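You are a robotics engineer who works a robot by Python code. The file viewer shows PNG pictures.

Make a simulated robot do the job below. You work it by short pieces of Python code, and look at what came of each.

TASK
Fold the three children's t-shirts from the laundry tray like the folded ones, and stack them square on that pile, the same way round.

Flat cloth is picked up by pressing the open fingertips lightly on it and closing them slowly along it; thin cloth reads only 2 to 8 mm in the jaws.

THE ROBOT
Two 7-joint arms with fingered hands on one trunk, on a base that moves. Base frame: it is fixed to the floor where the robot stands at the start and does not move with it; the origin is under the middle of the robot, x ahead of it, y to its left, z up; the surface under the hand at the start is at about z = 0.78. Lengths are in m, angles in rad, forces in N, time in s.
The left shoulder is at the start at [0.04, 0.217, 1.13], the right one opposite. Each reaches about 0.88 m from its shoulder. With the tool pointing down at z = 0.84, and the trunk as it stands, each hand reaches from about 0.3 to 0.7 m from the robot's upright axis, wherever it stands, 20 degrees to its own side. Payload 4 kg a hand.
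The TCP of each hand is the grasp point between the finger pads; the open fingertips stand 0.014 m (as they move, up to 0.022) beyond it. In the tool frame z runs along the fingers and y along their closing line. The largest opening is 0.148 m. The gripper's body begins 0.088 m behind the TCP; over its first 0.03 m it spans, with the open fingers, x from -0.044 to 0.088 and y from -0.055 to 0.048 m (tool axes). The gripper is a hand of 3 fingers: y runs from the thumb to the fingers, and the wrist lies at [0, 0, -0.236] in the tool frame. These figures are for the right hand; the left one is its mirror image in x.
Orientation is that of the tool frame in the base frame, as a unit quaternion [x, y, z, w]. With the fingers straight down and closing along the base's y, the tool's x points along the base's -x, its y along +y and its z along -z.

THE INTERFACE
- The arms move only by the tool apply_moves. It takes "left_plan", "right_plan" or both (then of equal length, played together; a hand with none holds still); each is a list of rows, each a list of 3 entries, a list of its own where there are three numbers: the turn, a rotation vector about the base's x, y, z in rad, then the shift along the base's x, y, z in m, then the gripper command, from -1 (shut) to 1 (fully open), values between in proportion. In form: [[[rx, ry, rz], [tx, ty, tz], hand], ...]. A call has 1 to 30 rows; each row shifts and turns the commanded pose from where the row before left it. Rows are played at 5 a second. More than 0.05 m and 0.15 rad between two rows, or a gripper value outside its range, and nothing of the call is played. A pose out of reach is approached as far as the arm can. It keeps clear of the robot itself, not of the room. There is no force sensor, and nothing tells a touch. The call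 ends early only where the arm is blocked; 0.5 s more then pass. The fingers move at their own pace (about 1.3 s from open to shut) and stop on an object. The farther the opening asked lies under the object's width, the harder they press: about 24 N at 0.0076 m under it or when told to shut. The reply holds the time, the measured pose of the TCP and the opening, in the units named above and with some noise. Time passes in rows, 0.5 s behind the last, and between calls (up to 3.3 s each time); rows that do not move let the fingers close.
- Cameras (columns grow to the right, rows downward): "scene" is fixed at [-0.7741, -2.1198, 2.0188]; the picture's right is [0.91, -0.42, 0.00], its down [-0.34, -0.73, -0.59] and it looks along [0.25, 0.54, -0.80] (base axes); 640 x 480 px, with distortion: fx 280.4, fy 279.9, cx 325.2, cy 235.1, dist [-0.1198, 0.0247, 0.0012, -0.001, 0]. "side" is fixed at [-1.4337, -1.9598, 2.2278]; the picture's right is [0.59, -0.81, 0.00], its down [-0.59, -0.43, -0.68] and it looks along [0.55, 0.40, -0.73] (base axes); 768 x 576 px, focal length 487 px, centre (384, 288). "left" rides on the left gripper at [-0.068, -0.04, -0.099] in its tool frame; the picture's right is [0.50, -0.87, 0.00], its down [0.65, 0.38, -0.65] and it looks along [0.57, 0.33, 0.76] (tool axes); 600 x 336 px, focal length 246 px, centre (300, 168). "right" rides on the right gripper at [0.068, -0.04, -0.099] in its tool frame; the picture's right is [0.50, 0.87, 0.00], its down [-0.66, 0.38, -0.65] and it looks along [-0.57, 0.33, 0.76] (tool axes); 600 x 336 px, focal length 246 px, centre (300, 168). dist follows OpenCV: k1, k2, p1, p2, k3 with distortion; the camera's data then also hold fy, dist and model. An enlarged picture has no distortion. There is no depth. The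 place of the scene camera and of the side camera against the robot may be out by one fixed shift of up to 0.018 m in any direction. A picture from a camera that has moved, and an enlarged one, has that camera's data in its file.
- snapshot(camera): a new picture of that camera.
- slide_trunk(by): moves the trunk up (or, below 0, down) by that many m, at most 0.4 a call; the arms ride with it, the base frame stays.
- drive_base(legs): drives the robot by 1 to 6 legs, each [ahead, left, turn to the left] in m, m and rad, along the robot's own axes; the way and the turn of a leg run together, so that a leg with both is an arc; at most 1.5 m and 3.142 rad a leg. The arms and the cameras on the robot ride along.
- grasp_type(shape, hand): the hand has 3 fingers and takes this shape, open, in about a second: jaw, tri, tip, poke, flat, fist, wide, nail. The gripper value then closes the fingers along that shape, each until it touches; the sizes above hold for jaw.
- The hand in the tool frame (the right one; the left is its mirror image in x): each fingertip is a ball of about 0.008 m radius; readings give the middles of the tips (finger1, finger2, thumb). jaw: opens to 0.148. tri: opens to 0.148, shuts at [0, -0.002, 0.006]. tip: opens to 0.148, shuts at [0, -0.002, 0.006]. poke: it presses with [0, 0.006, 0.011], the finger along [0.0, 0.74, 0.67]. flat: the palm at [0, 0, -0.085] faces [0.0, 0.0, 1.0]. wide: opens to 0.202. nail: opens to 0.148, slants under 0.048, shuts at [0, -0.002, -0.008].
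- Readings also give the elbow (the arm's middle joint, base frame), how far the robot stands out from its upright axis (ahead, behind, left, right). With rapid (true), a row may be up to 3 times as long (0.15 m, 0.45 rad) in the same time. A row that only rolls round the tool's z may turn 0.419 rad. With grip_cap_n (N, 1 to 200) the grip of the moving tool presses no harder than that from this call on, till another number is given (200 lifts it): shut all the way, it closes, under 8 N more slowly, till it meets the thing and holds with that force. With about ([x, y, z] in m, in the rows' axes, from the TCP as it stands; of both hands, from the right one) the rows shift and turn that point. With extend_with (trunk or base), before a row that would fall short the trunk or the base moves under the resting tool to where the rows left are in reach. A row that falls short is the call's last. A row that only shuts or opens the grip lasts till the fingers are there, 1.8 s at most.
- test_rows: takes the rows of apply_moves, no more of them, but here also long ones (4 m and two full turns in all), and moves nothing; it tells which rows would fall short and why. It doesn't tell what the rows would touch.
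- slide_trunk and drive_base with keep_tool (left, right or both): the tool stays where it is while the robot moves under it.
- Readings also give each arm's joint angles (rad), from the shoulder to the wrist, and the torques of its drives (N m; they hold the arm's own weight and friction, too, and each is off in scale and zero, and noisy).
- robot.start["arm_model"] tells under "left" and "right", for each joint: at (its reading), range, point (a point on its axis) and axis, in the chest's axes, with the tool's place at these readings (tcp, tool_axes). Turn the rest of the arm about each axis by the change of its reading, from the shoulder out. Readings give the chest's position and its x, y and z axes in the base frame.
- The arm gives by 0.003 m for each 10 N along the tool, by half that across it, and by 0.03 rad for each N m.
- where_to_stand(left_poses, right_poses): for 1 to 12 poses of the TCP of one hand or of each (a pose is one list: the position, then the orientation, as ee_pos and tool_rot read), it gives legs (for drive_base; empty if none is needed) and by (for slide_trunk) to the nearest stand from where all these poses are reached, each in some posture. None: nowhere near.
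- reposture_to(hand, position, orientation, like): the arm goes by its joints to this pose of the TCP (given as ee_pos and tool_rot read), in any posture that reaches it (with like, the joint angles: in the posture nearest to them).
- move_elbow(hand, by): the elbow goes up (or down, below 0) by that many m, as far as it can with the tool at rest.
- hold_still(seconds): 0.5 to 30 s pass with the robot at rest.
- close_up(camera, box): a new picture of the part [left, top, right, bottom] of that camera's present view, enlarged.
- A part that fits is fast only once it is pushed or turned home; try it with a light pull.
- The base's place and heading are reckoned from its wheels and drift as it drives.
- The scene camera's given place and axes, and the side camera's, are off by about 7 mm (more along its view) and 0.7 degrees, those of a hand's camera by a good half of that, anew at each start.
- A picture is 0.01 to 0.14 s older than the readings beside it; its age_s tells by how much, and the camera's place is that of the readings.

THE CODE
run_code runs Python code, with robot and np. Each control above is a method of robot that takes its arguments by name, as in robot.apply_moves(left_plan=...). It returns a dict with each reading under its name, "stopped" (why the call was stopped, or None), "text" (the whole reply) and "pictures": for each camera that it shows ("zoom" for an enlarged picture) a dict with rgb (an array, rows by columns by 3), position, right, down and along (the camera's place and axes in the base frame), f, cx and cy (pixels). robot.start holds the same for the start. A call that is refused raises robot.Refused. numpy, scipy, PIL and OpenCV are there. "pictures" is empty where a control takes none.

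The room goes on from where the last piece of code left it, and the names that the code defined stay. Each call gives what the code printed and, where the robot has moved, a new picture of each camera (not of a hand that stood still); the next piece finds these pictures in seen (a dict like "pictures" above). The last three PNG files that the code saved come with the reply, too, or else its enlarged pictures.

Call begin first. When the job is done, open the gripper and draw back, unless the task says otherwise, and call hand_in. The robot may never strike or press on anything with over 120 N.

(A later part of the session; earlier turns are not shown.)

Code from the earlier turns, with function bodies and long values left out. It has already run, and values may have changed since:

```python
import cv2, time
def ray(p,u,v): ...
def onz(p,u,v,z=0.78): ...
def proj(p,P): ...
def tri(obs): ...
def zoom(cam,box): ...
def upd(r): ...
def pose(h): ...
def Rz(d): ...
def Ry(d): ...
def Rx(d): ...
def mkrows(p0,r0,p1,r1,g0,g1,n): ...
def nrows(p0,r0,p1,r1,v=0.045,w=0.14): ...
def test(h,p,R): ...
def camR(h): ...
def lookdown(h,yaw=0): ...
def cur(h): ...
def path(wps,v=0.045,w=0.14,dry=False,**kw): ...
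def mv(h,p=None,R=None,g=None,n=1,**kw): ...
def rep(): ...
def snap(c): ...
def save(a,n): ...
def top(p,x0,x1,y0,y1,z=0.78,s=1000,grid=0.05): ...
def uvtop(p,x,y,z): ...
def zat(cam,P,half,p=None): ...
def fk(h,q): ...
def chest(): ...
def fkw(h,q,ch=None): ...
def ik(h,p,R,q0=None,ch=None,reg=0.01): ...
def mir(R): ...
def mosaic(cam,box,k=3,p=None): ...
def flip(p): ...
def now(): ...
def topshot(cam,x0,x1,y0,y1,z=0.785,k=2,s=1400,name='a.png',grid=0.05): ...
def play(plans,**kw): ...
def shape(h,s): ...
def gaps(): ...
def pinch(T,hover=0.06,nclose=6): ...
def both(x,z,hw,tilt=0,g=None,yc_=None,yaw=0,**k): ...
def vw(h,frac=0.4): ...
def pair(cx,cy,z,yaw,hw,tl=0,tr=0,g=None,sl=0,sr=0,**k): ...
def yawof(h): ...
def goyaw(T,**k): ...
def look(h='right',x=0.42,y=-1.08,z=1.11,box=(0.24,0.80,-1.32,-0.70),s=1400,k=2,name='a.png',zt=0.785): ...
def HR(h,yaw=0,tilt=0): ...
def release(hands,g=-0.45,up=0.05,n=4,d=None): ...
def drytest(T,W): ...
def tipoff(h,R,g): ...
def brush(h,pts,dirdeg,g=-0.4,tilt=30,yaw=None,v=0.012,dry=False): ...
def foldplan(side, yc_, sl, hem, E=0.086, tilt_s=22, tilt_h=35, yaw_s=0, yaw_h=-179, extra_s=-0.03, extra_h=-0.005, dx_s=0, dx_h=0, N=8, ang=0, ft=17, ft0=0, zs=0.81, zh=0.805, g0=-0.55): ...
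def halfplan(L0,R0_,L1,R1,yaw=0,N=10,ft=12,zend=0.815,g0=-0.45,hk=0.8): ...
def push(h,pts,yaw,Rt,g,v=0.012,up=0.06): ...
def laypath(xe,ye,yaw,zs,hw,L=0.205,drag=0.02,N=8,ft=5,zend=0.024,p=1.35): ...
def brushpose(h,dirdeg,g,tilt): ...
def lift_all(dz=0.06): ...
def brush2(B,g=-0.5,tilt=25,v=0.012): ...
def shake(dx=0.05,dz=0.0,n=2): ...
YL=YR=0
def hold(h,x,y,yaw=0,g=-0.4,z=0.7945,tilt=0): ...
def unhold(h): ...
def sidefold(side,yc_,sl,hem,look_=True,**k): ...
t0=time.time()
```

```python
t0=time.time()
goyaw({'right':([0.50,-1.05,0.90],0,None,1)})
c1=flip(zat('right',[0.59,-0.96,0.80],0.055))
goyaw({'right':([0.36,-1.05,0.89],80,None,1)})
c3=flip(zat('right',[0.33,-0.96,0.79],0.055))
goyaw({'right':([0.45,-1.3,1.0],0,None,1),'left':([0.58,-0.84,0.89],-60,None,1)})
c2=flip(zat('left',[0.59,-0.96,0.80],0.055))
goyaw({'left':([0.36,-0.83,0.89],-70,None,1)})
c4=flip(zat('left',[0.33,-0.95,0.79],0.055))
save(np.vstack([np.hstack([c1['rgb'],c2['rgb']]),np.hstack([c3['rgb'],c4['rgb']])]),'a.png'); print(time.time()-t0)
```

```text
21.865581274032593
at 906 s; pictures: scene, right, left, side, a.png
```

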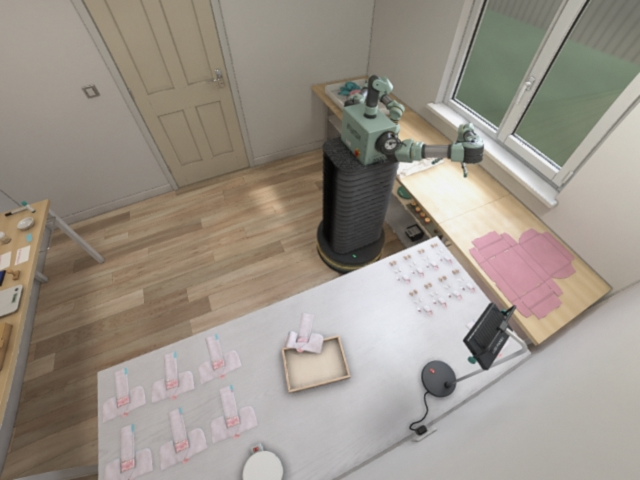

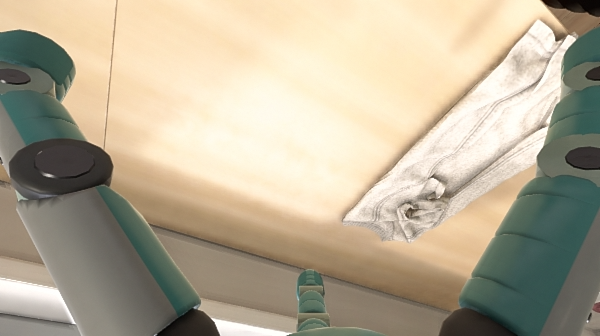

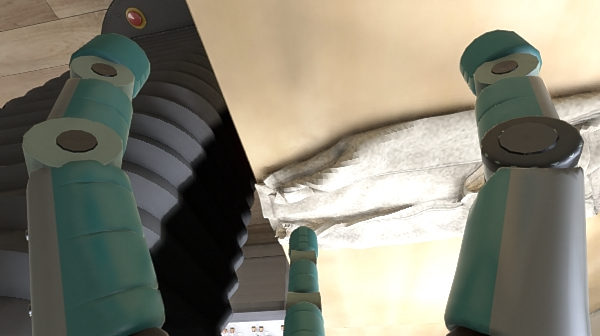

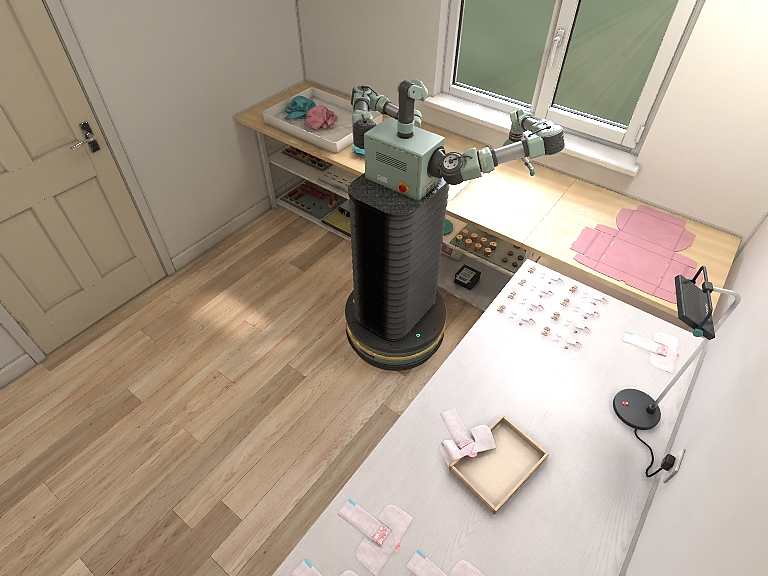

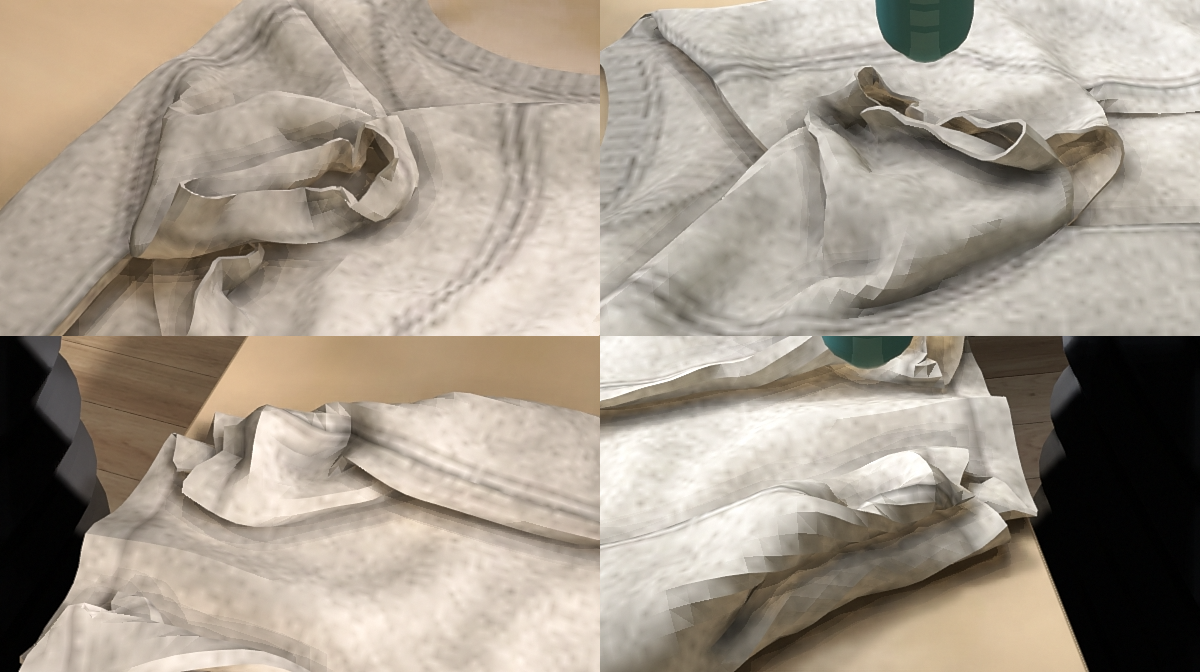

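```python
t0=time.time()
path([{'left':([0.42,-0.70,1.0],HR('left',-30),None)}])
shape('right','jaw')
brush2({'right':([(0.590,-0.912,0.797),(0.585,-0.96,0.797),(0.578,-1.01,0.796),(0.572,-1.06,0.795)],-97)},g=-0.4,tilt=28)
m1=look(x=0.41,box=(0.26,0.78,-1.2,-0.80),s=1600); print(time.time()-t0)
```

```text
64.65368509292603
at 928 s; pictures: scene, right, left, side, a.png
```

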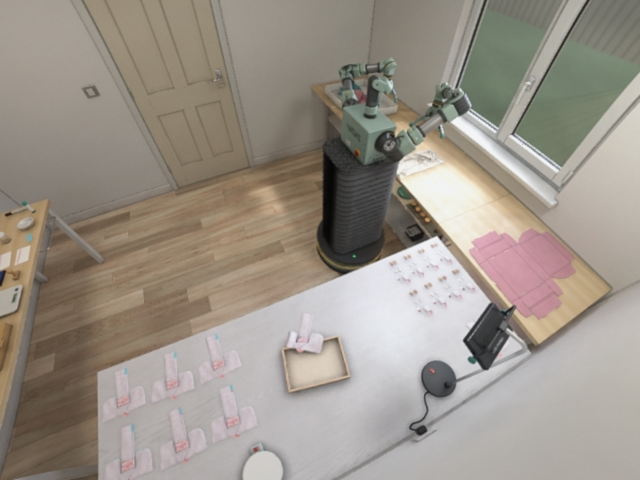

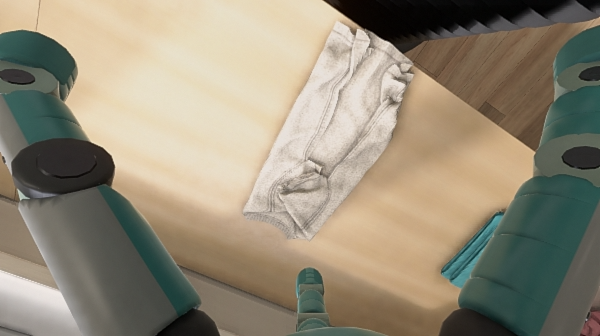

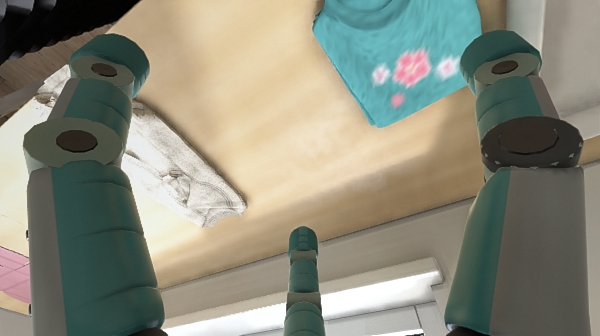

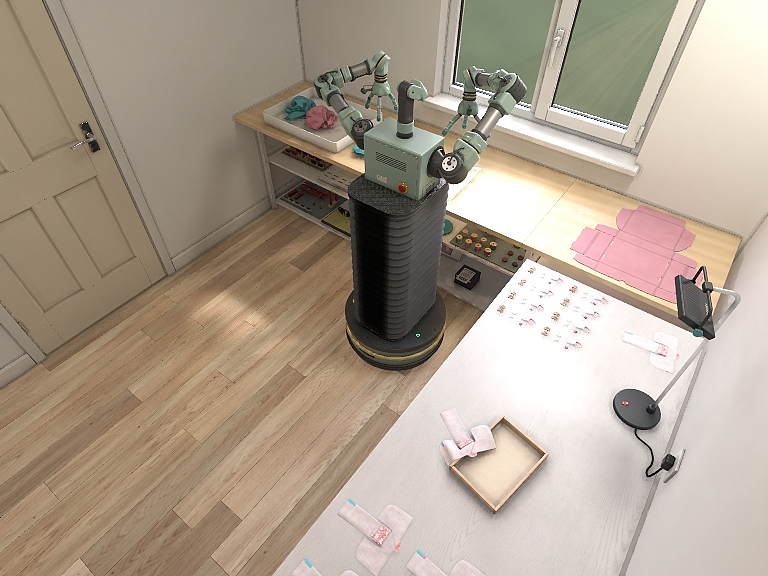

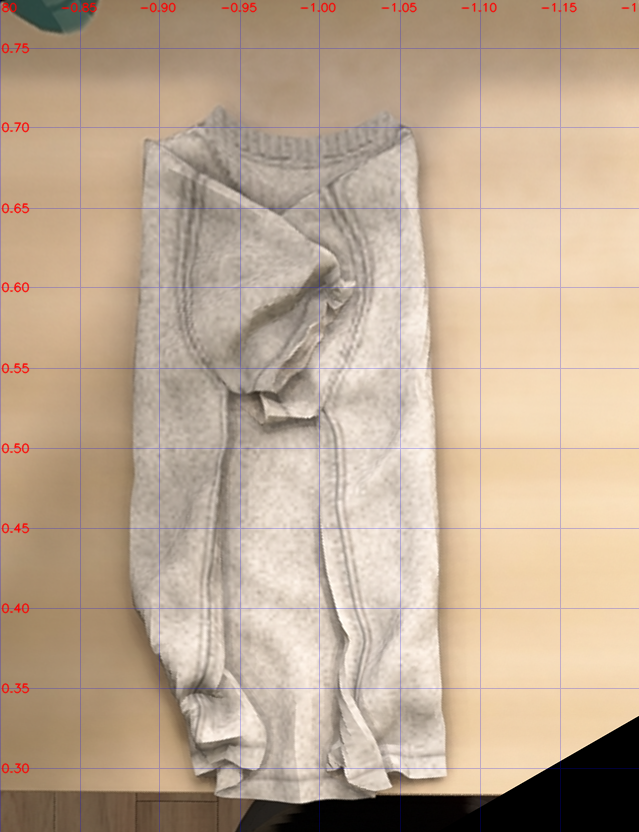

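```python
t0=time.time()
shape('right','jaw')
brush2({'right':([(0.478,-0.912,0.7885),(0.478,-0.946,0.7885)],-90)},g=0.1,tilt=22,v=0.008)
m1=look(x=0.41,box=(0.26,0.78,-1.2,-0.80),s=1600); print(time.time()-t0)
```

```text
47.346717834472656
at 945 s; pictures: scene, side, a.png
```

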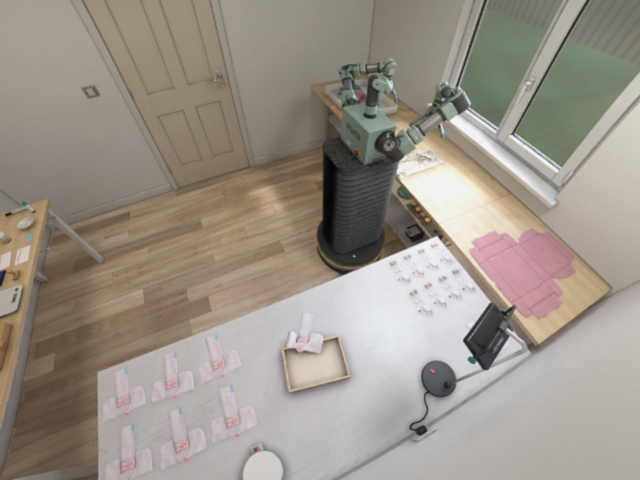

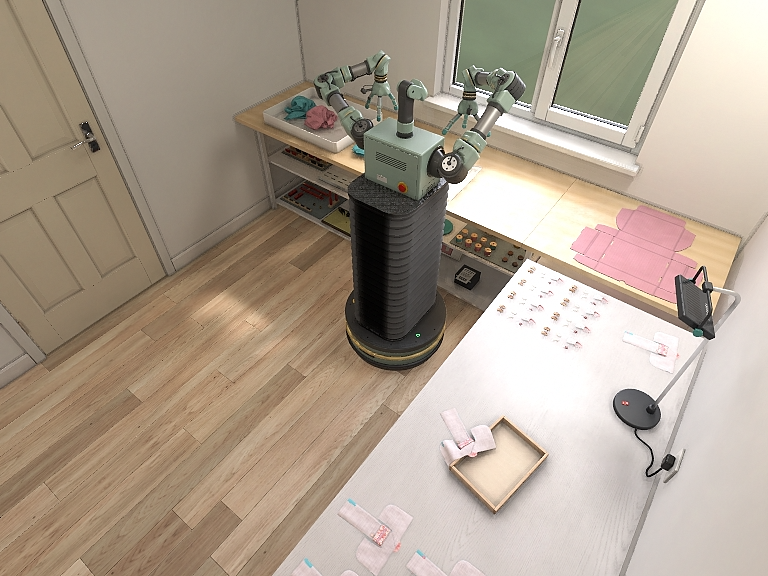

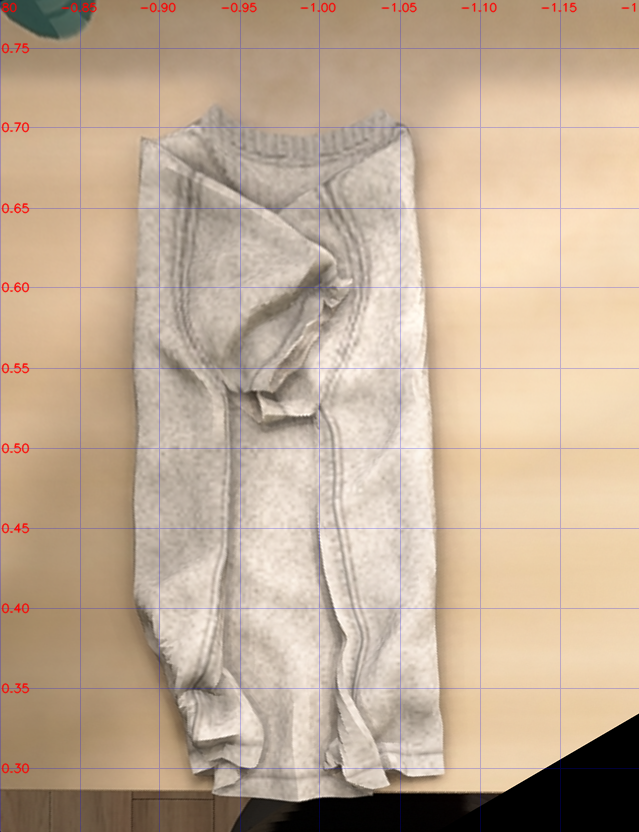

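```python
t0=time.time()
shape('right','jaw')
brush2({'right':([(0.485,-0.918,0.7865),(0.485,-0.943,0.7865)],-90)},g=0.2,tilt=22,v=0.007)
m1=look(x=0.41,box=(0.26,0.78,-1.2,-0.80),s=1600); print(time.time()-t0)
```

```text
44.919028759002686
at 962 s; pictures: scene, side, a.png
```

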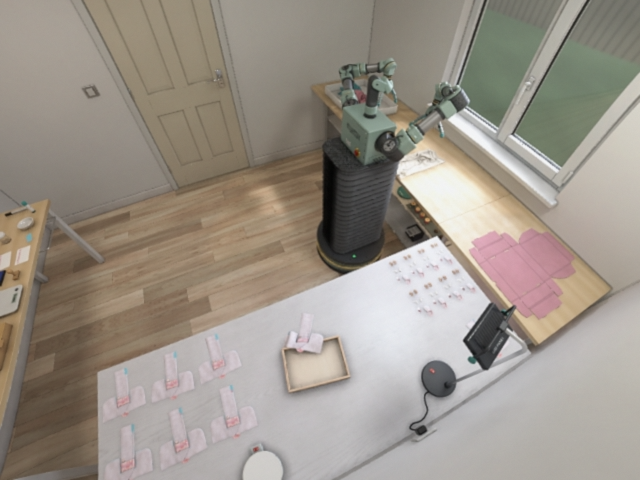

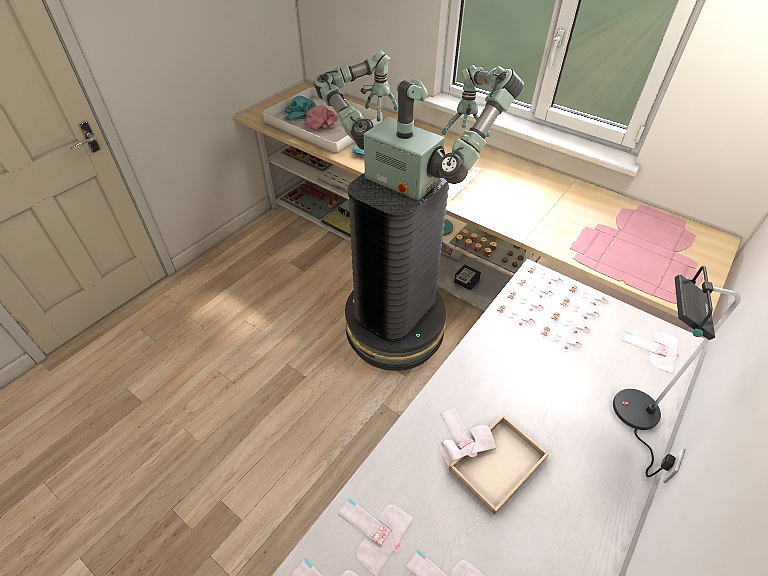

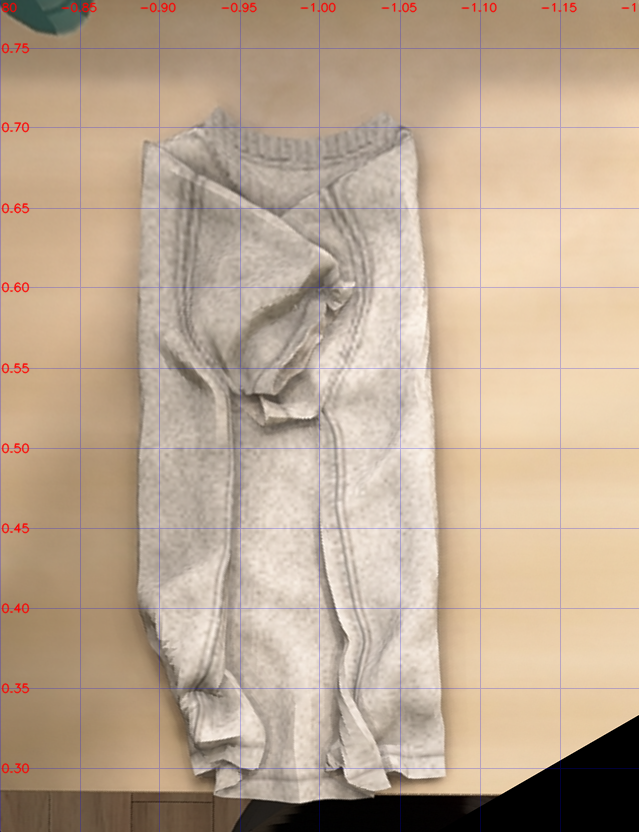

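```python
t0=time.time()
shape('right','jaw')
brush2({'right':([(0.485,-0.920,0.7843),(0.485,-0.940,0.7843)],-90)},g=0.2,tilt=22,v=0.006)
m1=look(x=0.41,box=(0.26,0.78,-1.2,-0.80),s=1600); print(time.time()-t0)
```

```text
50.263465881347656
at 979 s; pictures: scene, right, side, a.png
```

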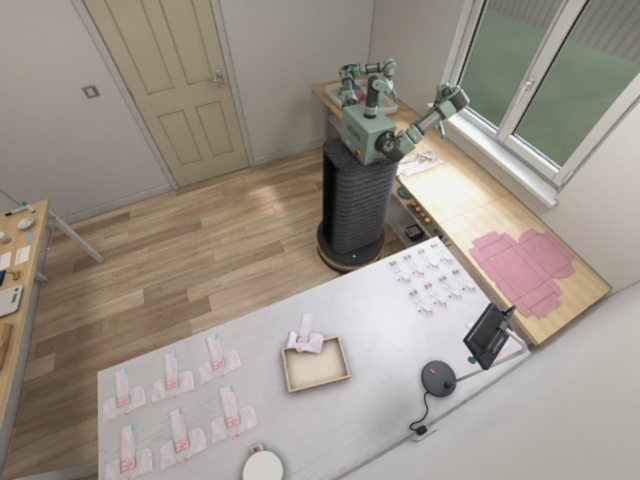

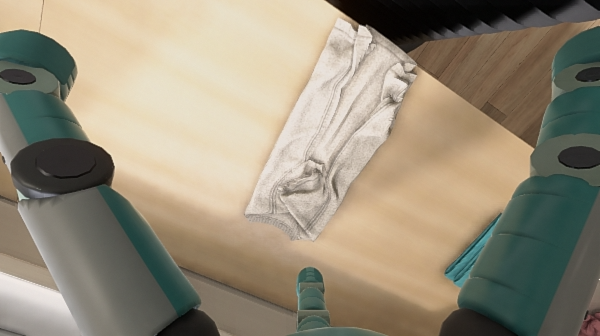

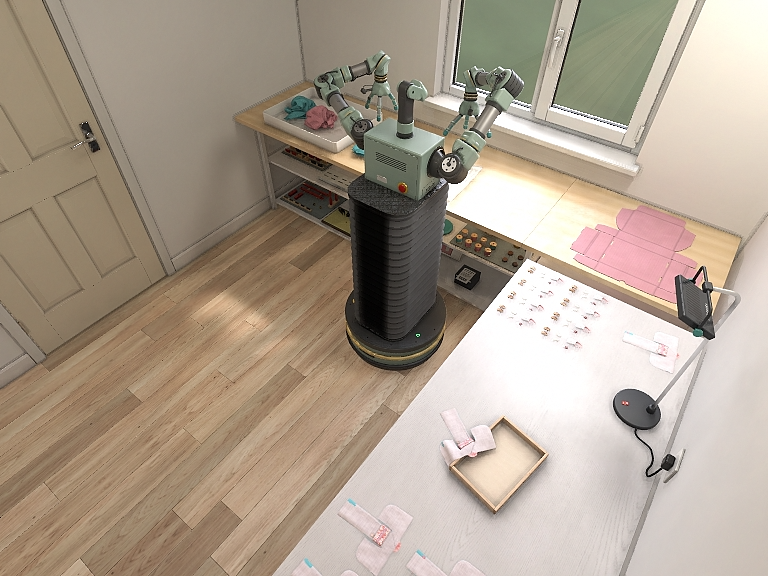

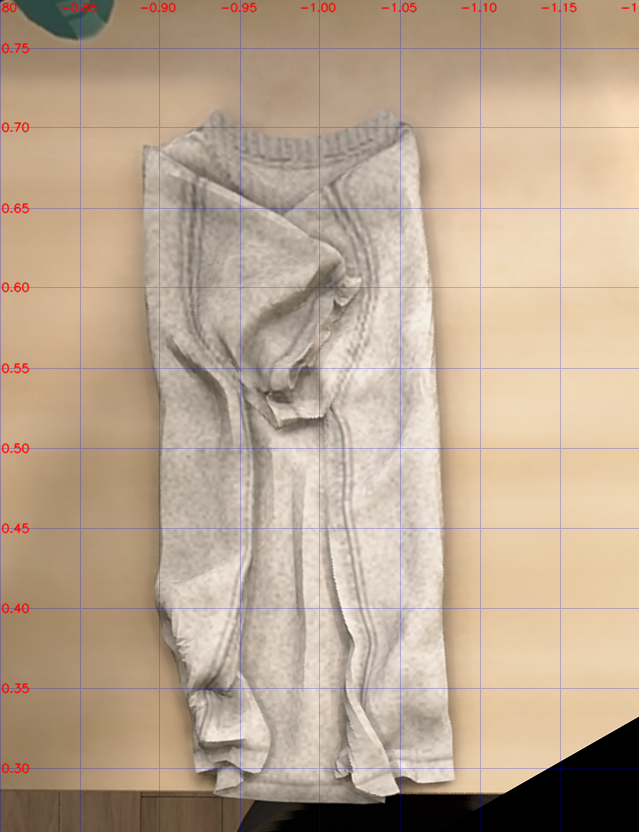

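```python
t0=time.time()
shape('right','jaw')
goyaw({'left':([0.37,-0.88,0.92],0,None,-0.5),'right':([0.37,-1.12,0.92],0,None,-0.5)})
T,W=halfplan((0.317,-0.937),(0.312,-1.069),(0.655,-0.912),(0.657,-1.046),yaw=0,ft=12,zend=0.812,g0=-0.5)
txt=drytest(T,W); print(txt)
if 'short' not in txt:
    pinch(T); path(W); print(gaps())
    path([{'left':(None,None,-0.5),'right':(None,None,-0.5),'n':4},{'left':([0.69,-0.910,0.818],HR('left',0,16),None),'right':([0.692,-1.048,0.818],HR('right',0,16),None),'v':0.01},{'left':([0.69,-0.910,0.87],None,None),'right':([0.692,-1.048,0.87],None,None),'v':0.02}])
    save(np.vstack([snap('left')['rgb'],snap('right')['rgb']]),'b.png')
    m1=look(x=0.46,y=-1.05,z=1.05,box=(0.42,0.80,-1.16,-0.81),s=2000,zt=0.795)
print(time.time()-t0)
```

```text
every row is in reach

pinch {'left': ([0.3163, -0.9356, 0.7965], 0.0133), 'right': ([0.3127, -1.0737, 0.7966], 0.0112)}
(0.0118, 0.0111)
218.91692423820496
at 1005 s; pictures: scene, right, side, b.png, a.png
```

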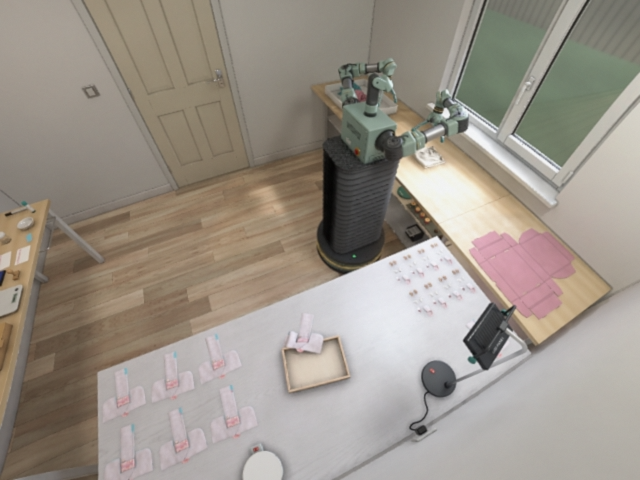

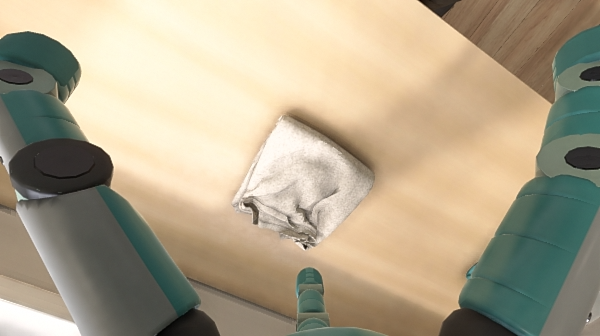

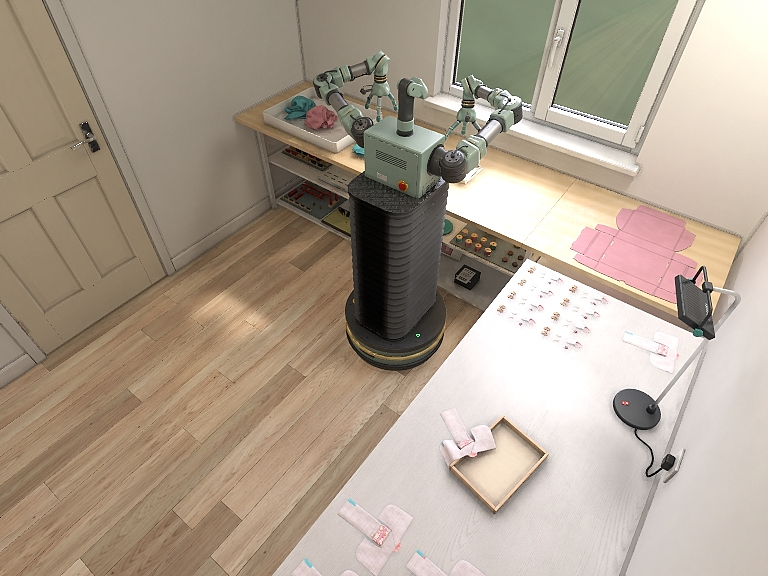

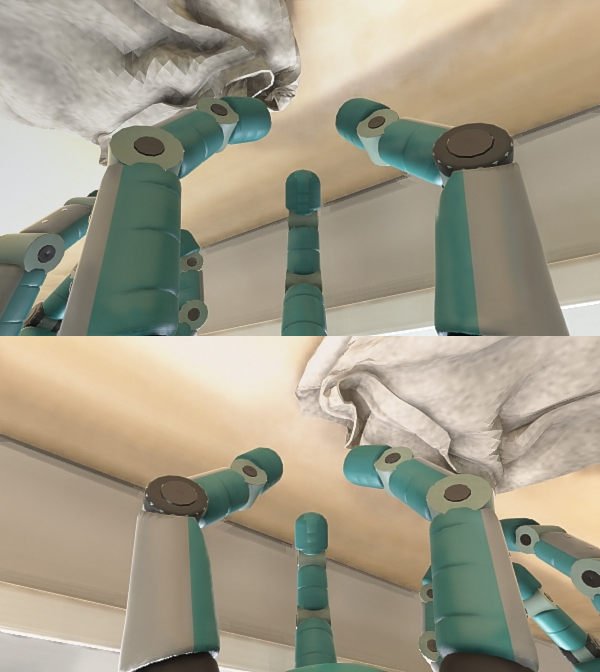

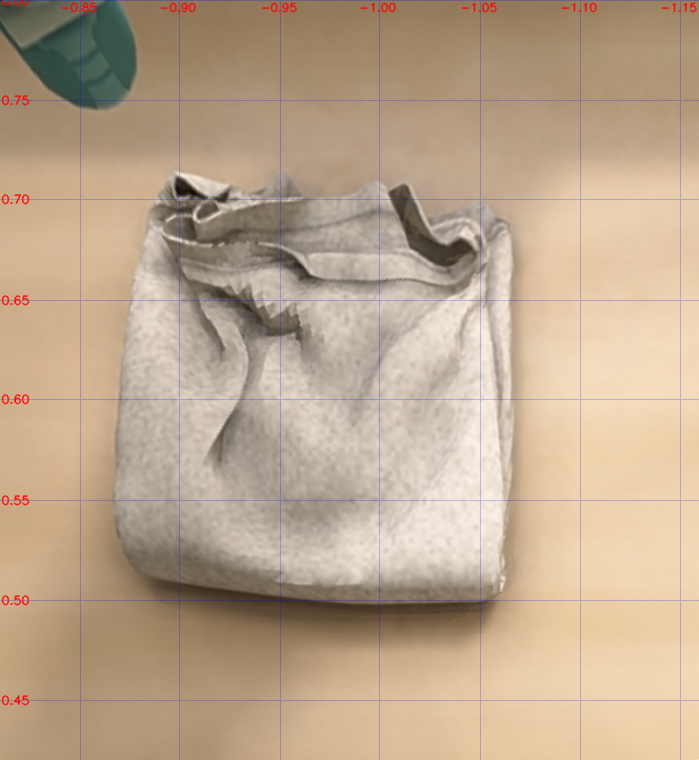

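```python
t0=time.time()
goyaw({'right':([0.60,-1.17,0.85],60,None,1)})
c1=flip(zat('right',[0.60,-1.03,0.80],0.07))
goyaw({'right':([0.45,-1.3,1.0],0,None,1),'left':([0.60,-0.77,0.85],-60,None,1)})
c2=flip(zat('left',[0.60,-0.91,0.80],0.07))
save(np.hstack([c1['rgb'],c2['rgb']]),'a.png'); print(time.time()-t0)
```

```text
11.796870231628418
at 1010 s; pictures: scene, right, left, side, a.png
```

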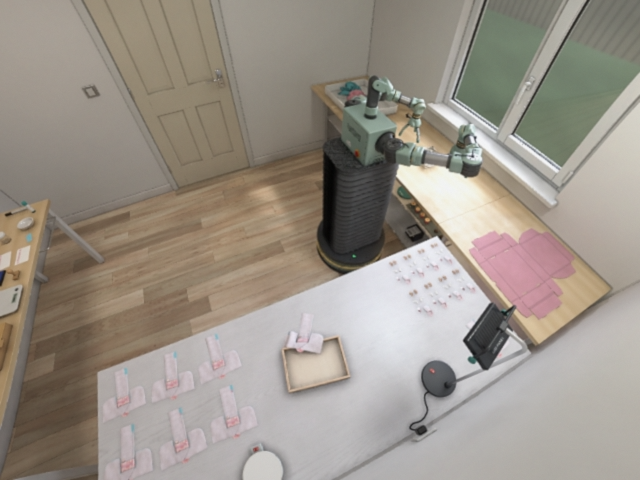

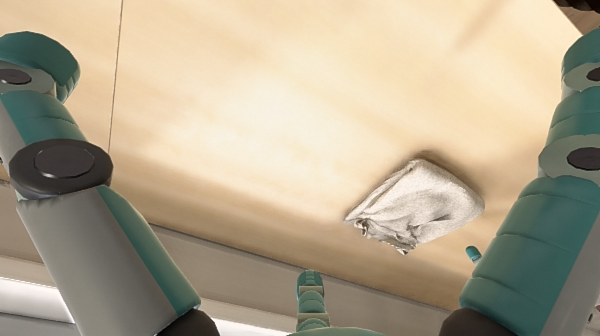

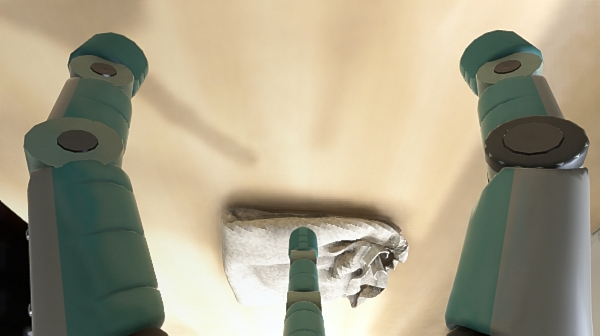

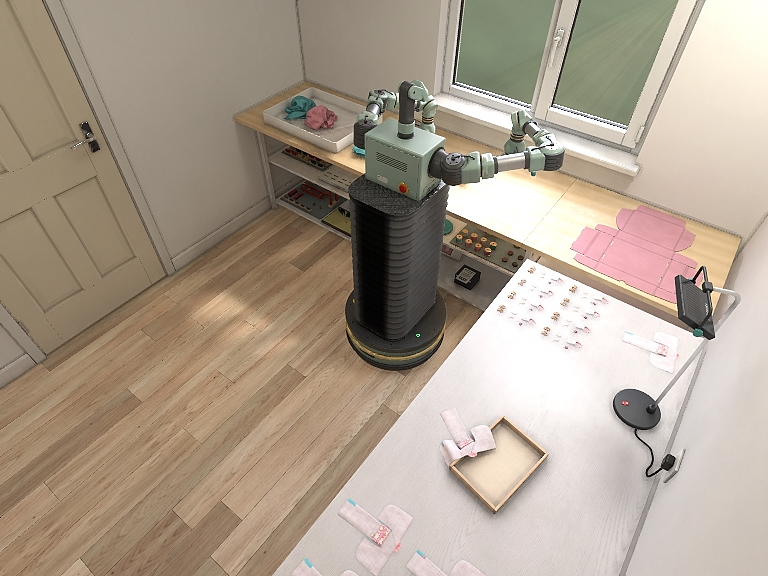

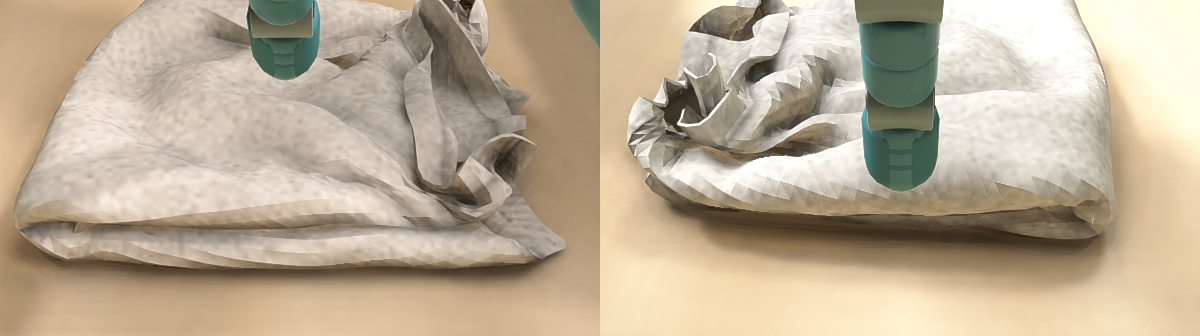

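```python
t0=time.time()
def push(h,pts,yaw,Rt,g,v=0.012,up=0.06):
    R=Rt*HR(h,yaw); f=tipoff(h,R,g); off=f[:2].mean(0)-[0,0,0.008]
    P=[np.array(p)-off for p in pts]
    if not goyaw({h:(P[0]+[0,0,0.07],yaw,Rt,g)}): return False
    txt=path([{h:(p,R,g)} for p in P],dry=True)
    if 'short' in txt: print(txt); return False
    ok=path([{h:(P[0],R,g),'v':0.025}]+[{h:(p,R,g),'v':v} for p in P[1:]])
    path([{h:(cur(h)[0]+[-0.008,0,up],None,None),'v':0.03}]); return ok
path([{'left':([0.45,-0.65,1.0],HR('left',0),None)}])
shape('right','jaw')
push('right',[(0.615,-0.975,0.808),(0.66,-0.975,0.805),(0.685,-0.975,0.802),(0.712,-0.975,0.801)],90,Ry(-32),0.3)
m1=look(x=0.46,y=-1.05,z=1.05,box=(0.42,0.80,-1.16,-0.81),s=2000,zt=0.80); print(time.time()-t0)
```

```text
57.74860119819641
at 1028 s; pictures: scene, right, left, side, a.png
```

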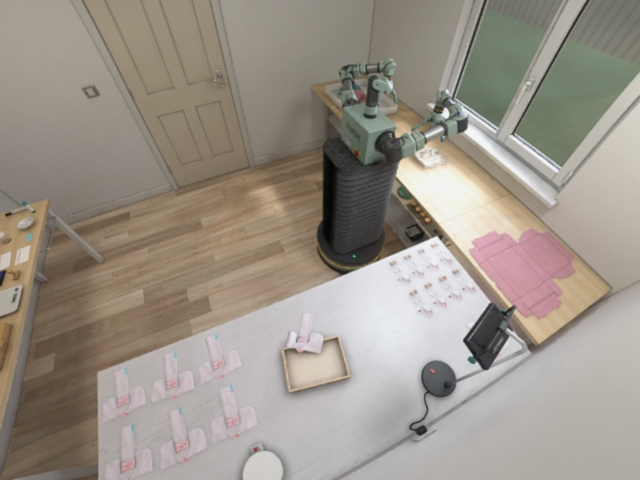

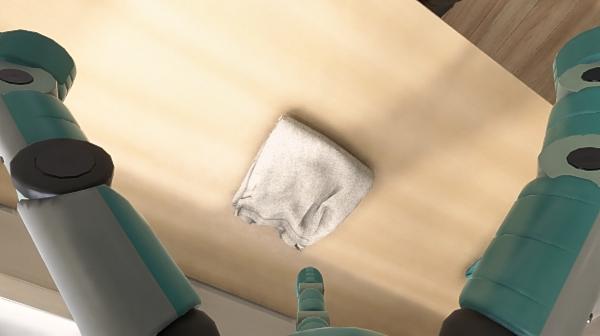

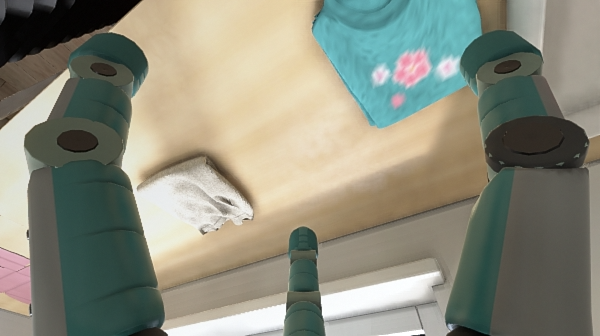

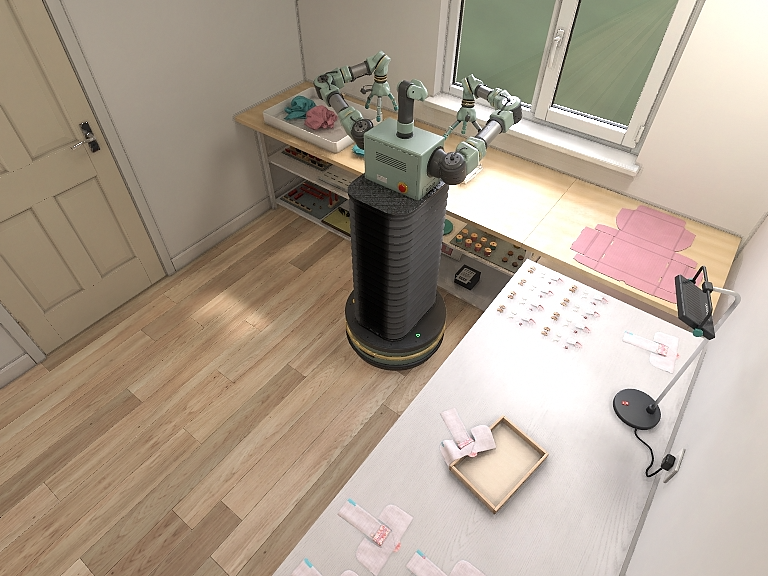

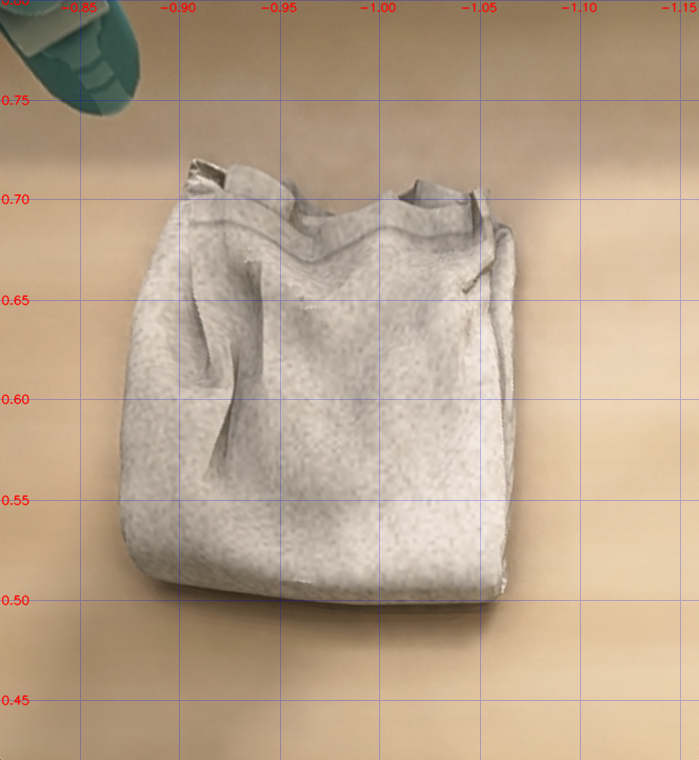

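```python
t0=time.time()
def slidepack(cx,cy,dx,dy,hw=0.075,z=0.797,dyaw=0,yaw=0,g=-0.1):
    global YL,YR
    shape('right','jaw'); shape('left','jaw'); YL=YR=0
    goyaw({'left':([cx,cy+hw+0.02,0.88],yaw,None,g),'right':([cx,cy-hw-0.02,0.88],yaw,None,g)})
    path([pair(cx,cy,0.83,yaw,hw,g=g,v=0.03),pair(cx,cy,z,yaw,hw,v=0.012),pair(cx+dx,cy+dy,z,yaw+dyaw,hw,v=0.015,w=0.06),pair(cx+dx,cy+dy,0.86,yaw+dyaw,hw,v=0.02)])
slidepack(0.60,-0.972,-0.09,0,hw=0.07,z=0.799)
m1=look(x=0.42,y=-1.03,z=1.05,box=(0.34,0.70,-1.16,-0.81),s=2000,zt=0.797); print(time.time()-t0)
```

```text
53.67679572105408
at 1041 s; pictures: scene, right, side, a.png
```

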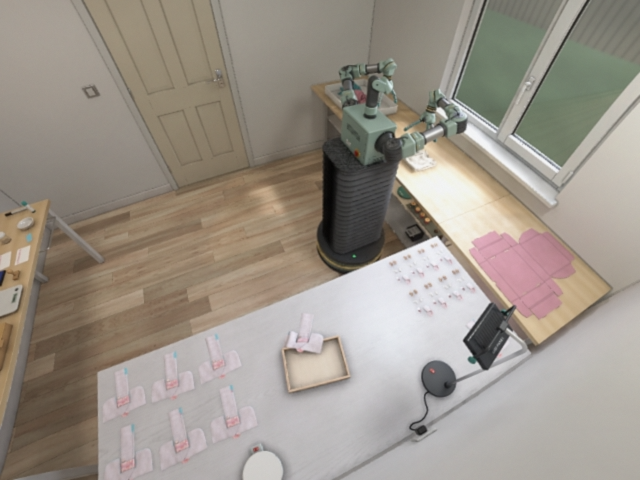

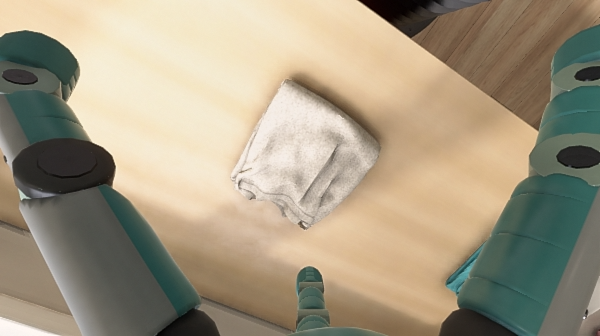

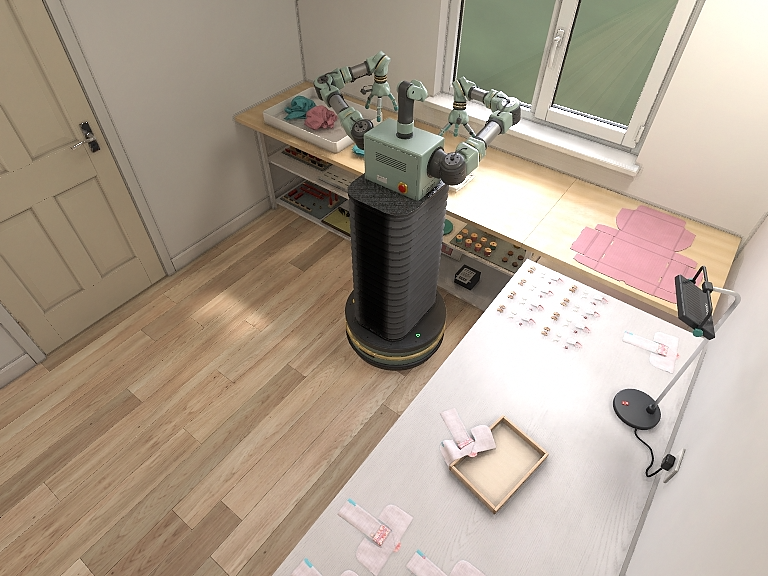

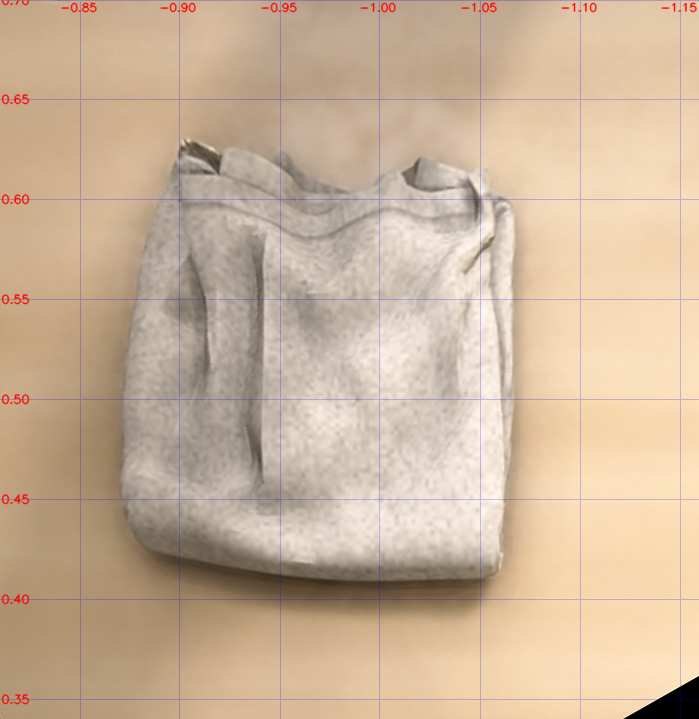

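```python
t0=time.time()
shape('right','jaw'); YL,YR=15,-15
goyaw({'left':([0.57,-0.87,0.90],15,None,-0.35),'right':([0.57,-1.09,0.90],-15,None,-0.35)})
pinch({'left':([0.594,-0.911,0.7965],HR('left',15),-0.35),'right':([0.590,-1.050,0.7965],HR('right',-15),-0.35)},nclose=8)
path([pair(0.585,-0.98,0.84,0,0.0695,v=0.015),pair(0.55,-0.98,0.92,0,0.07,v=0.025),pair(0.48,-0.98,0.985,0,0.071,v=0.025),pair(0.48,-0.98,1.04,0,0.071,v=0.025)])
print(gaps())
save(zoom('scene',[390,115,490,190]),'b.png'); print(time.time()-t0)
```

```text
pinch {'left': ([0.5931, -0.9118, 0.8005], 0.0152), 'right': ([0.5924, -1.0538, 0.798], 0.0176)}
(0.014, 0.0107)
166.4804196357727
at 1056 s; pictures: scene, right, left, side, b.png
```

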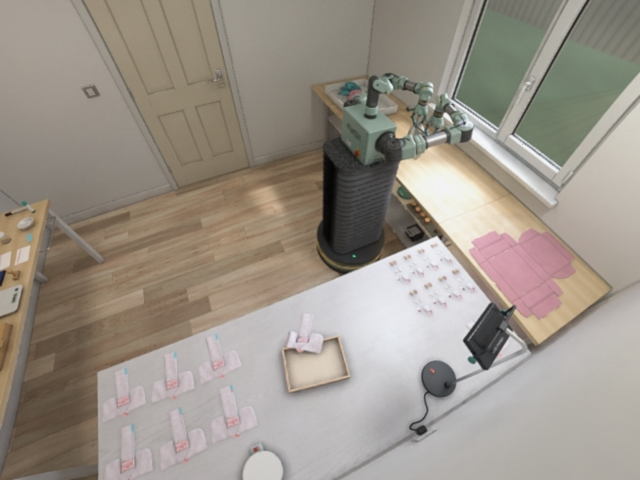

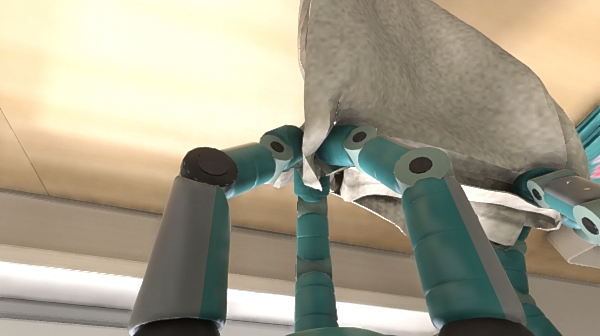

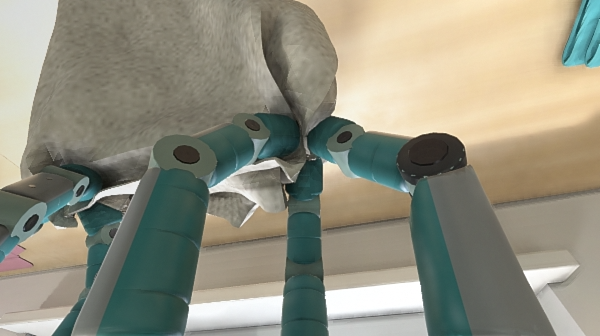

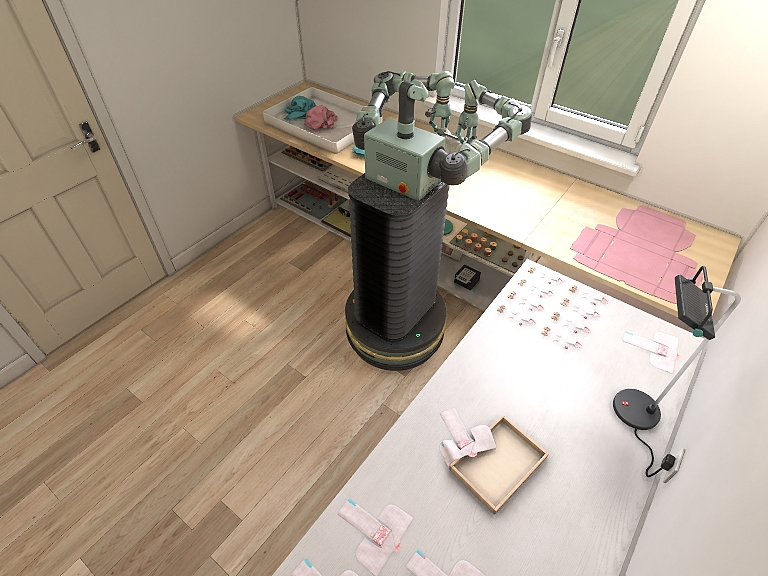

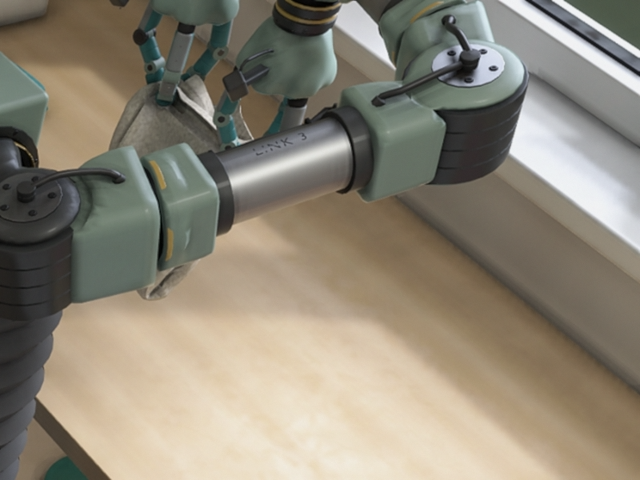

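```python
t0=time.time()
def lay2(xe,ye,yaw,zs,hw,L=0.19,drag=0.02,N=8,t0=0,t1=0,zend=0.024,p=1.35):
    d=np.array([np.cos(np.radians(yaw)),np.sin(np.radians(yaw))]); D=L+drag; W=[]
    for i in range(N+1):
        a=np.pi/2*i/N; u=np.sin(a)**(2/p); w=max(np.cos(a),0)**(2/p)
        xy=np.array([xe,ye])+d*D*(1-u); z=zs+zend+(L-zend)*w; t=t0+(t1-t0)*i/N
        W.append(pair(xy[0],xy[1],z,yaw,hw,t,t,n=2))
    return W
W=lay2(0.43,-0.98,0,0.781,0.072,t0=12,t1=42,zend=0.028)
pre=[pair(0.645,-0.98,1.0,0,0.072,12,12,v=0.025),pair(0.645,-0.98,1.0,0,0.072,12,12,n=2)]
txt=path([pre[0]]+[{k:v for k,v in w.items() if k!='n'} for w in W],dry=True); print(txt.split('left fingertips')[0])
if 'short' not in txt:
    path(pre+W); print(gaps()); save(zoom('scene',[385,135,485,210]),'c.png')
    path([{'left':(None,None,-0.45),'right':(None,None,-0.45),'n':4},pair(0.40,-0.98,0.825,0,0.073,38,38,v=0.01),pair(0.385,-0.98,0.87,0,0.075,28,28,v=0.02),pair(0.40,-0.98,0.93,0,0.09,10,10)])
    save(np.vstack([snap('left')['rgb'],snap('right')['rgb']]),'b.png')
    m1=look(x=0.42,y=-1.03,z=1.05,box=(0.32,0.70,-1.16,-0.81),s=2000,zt=0.80)
print(time.time()-t0)
```

```text
left hand would fall short: row 14, 15, 16, 17 (row 14: joint 5, 7 at its end (1 is at the shoulder); short by 0.011 m and 0.017 rad; another posture of the arm reaches the last pose; with extend_with the robot looks for a place from which the rows are in reach)
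right hand would fall short: row 14, 15, 16, 17 (row 14: joint 5, 7 at its end (1 is at the shoulder); short by 0.013 m and 0.035 rad; another posture of the arm reaches the last pose; with extend_with the robot looks for a place from which the rows are in reach)

2.2206037044525146
at 1056 s; pictures: scene, side
```

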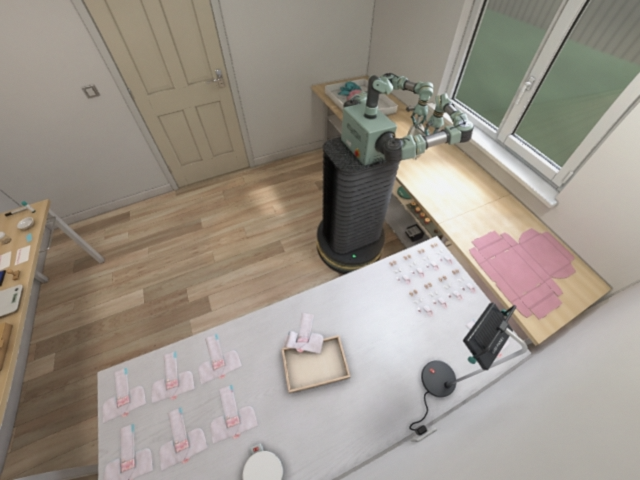

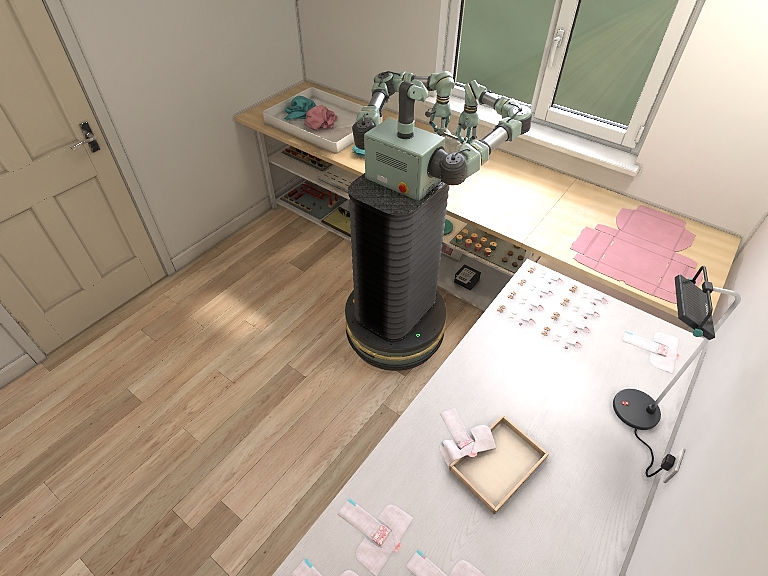

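```python
t0=time.time()
for t1 in (40,34,28,22,15):
    W=lay2(0.48,-0.98,0,0.781,0.072,t0=20,t1=t1,zend=0.028)
    pre=[pair(0.695,-0.98,1.0,0,0.072,20,20,v=0.025),pair(0.695,-0.98,1.0,0,0.072,20,20,n=2)]
    post=[pair(0.45,-0.98,0.822,0,0.073,t1-4,t1-4,v=0.01),pair(0.435,-0.98,0.87,0,0.075,t1-12,t1-12,v=0.02),pair(0.44,-0.98,0.93,0,0.09,5,5)]
    txt=path([{k:v for k,v in w.items() if k not in 'nv'} for w in pre[:1]+W+post],dry=True)
    if 'short' not in txt: break
print(t1,txt.split('left fingertips')[0])
if 'short' not in txt:
    path(pre+W); print(gaps()); save(zoom('scene',[385,135,485,210]),'c.png')
    path([{'left':(None,None,-0.45),'right':(None,None,-0.45),'n':4}]+post)
    save(np.vstack([snap('left')['rgb'],snap('right')['rgb']]),'b.png')
    m1=look(x=0.45,y=-1.03,z=1.05,box=(0.38,0.76,-1.16,-0.81),s=2000,zt=0.80)
print(time.time()-t0)
```

```text
22 every row is in reach

(0.0133, 0.0104)
179.53478693962097
at 1071 s; pictures: scene, right, left, side, c.png, b.png, a.png
```

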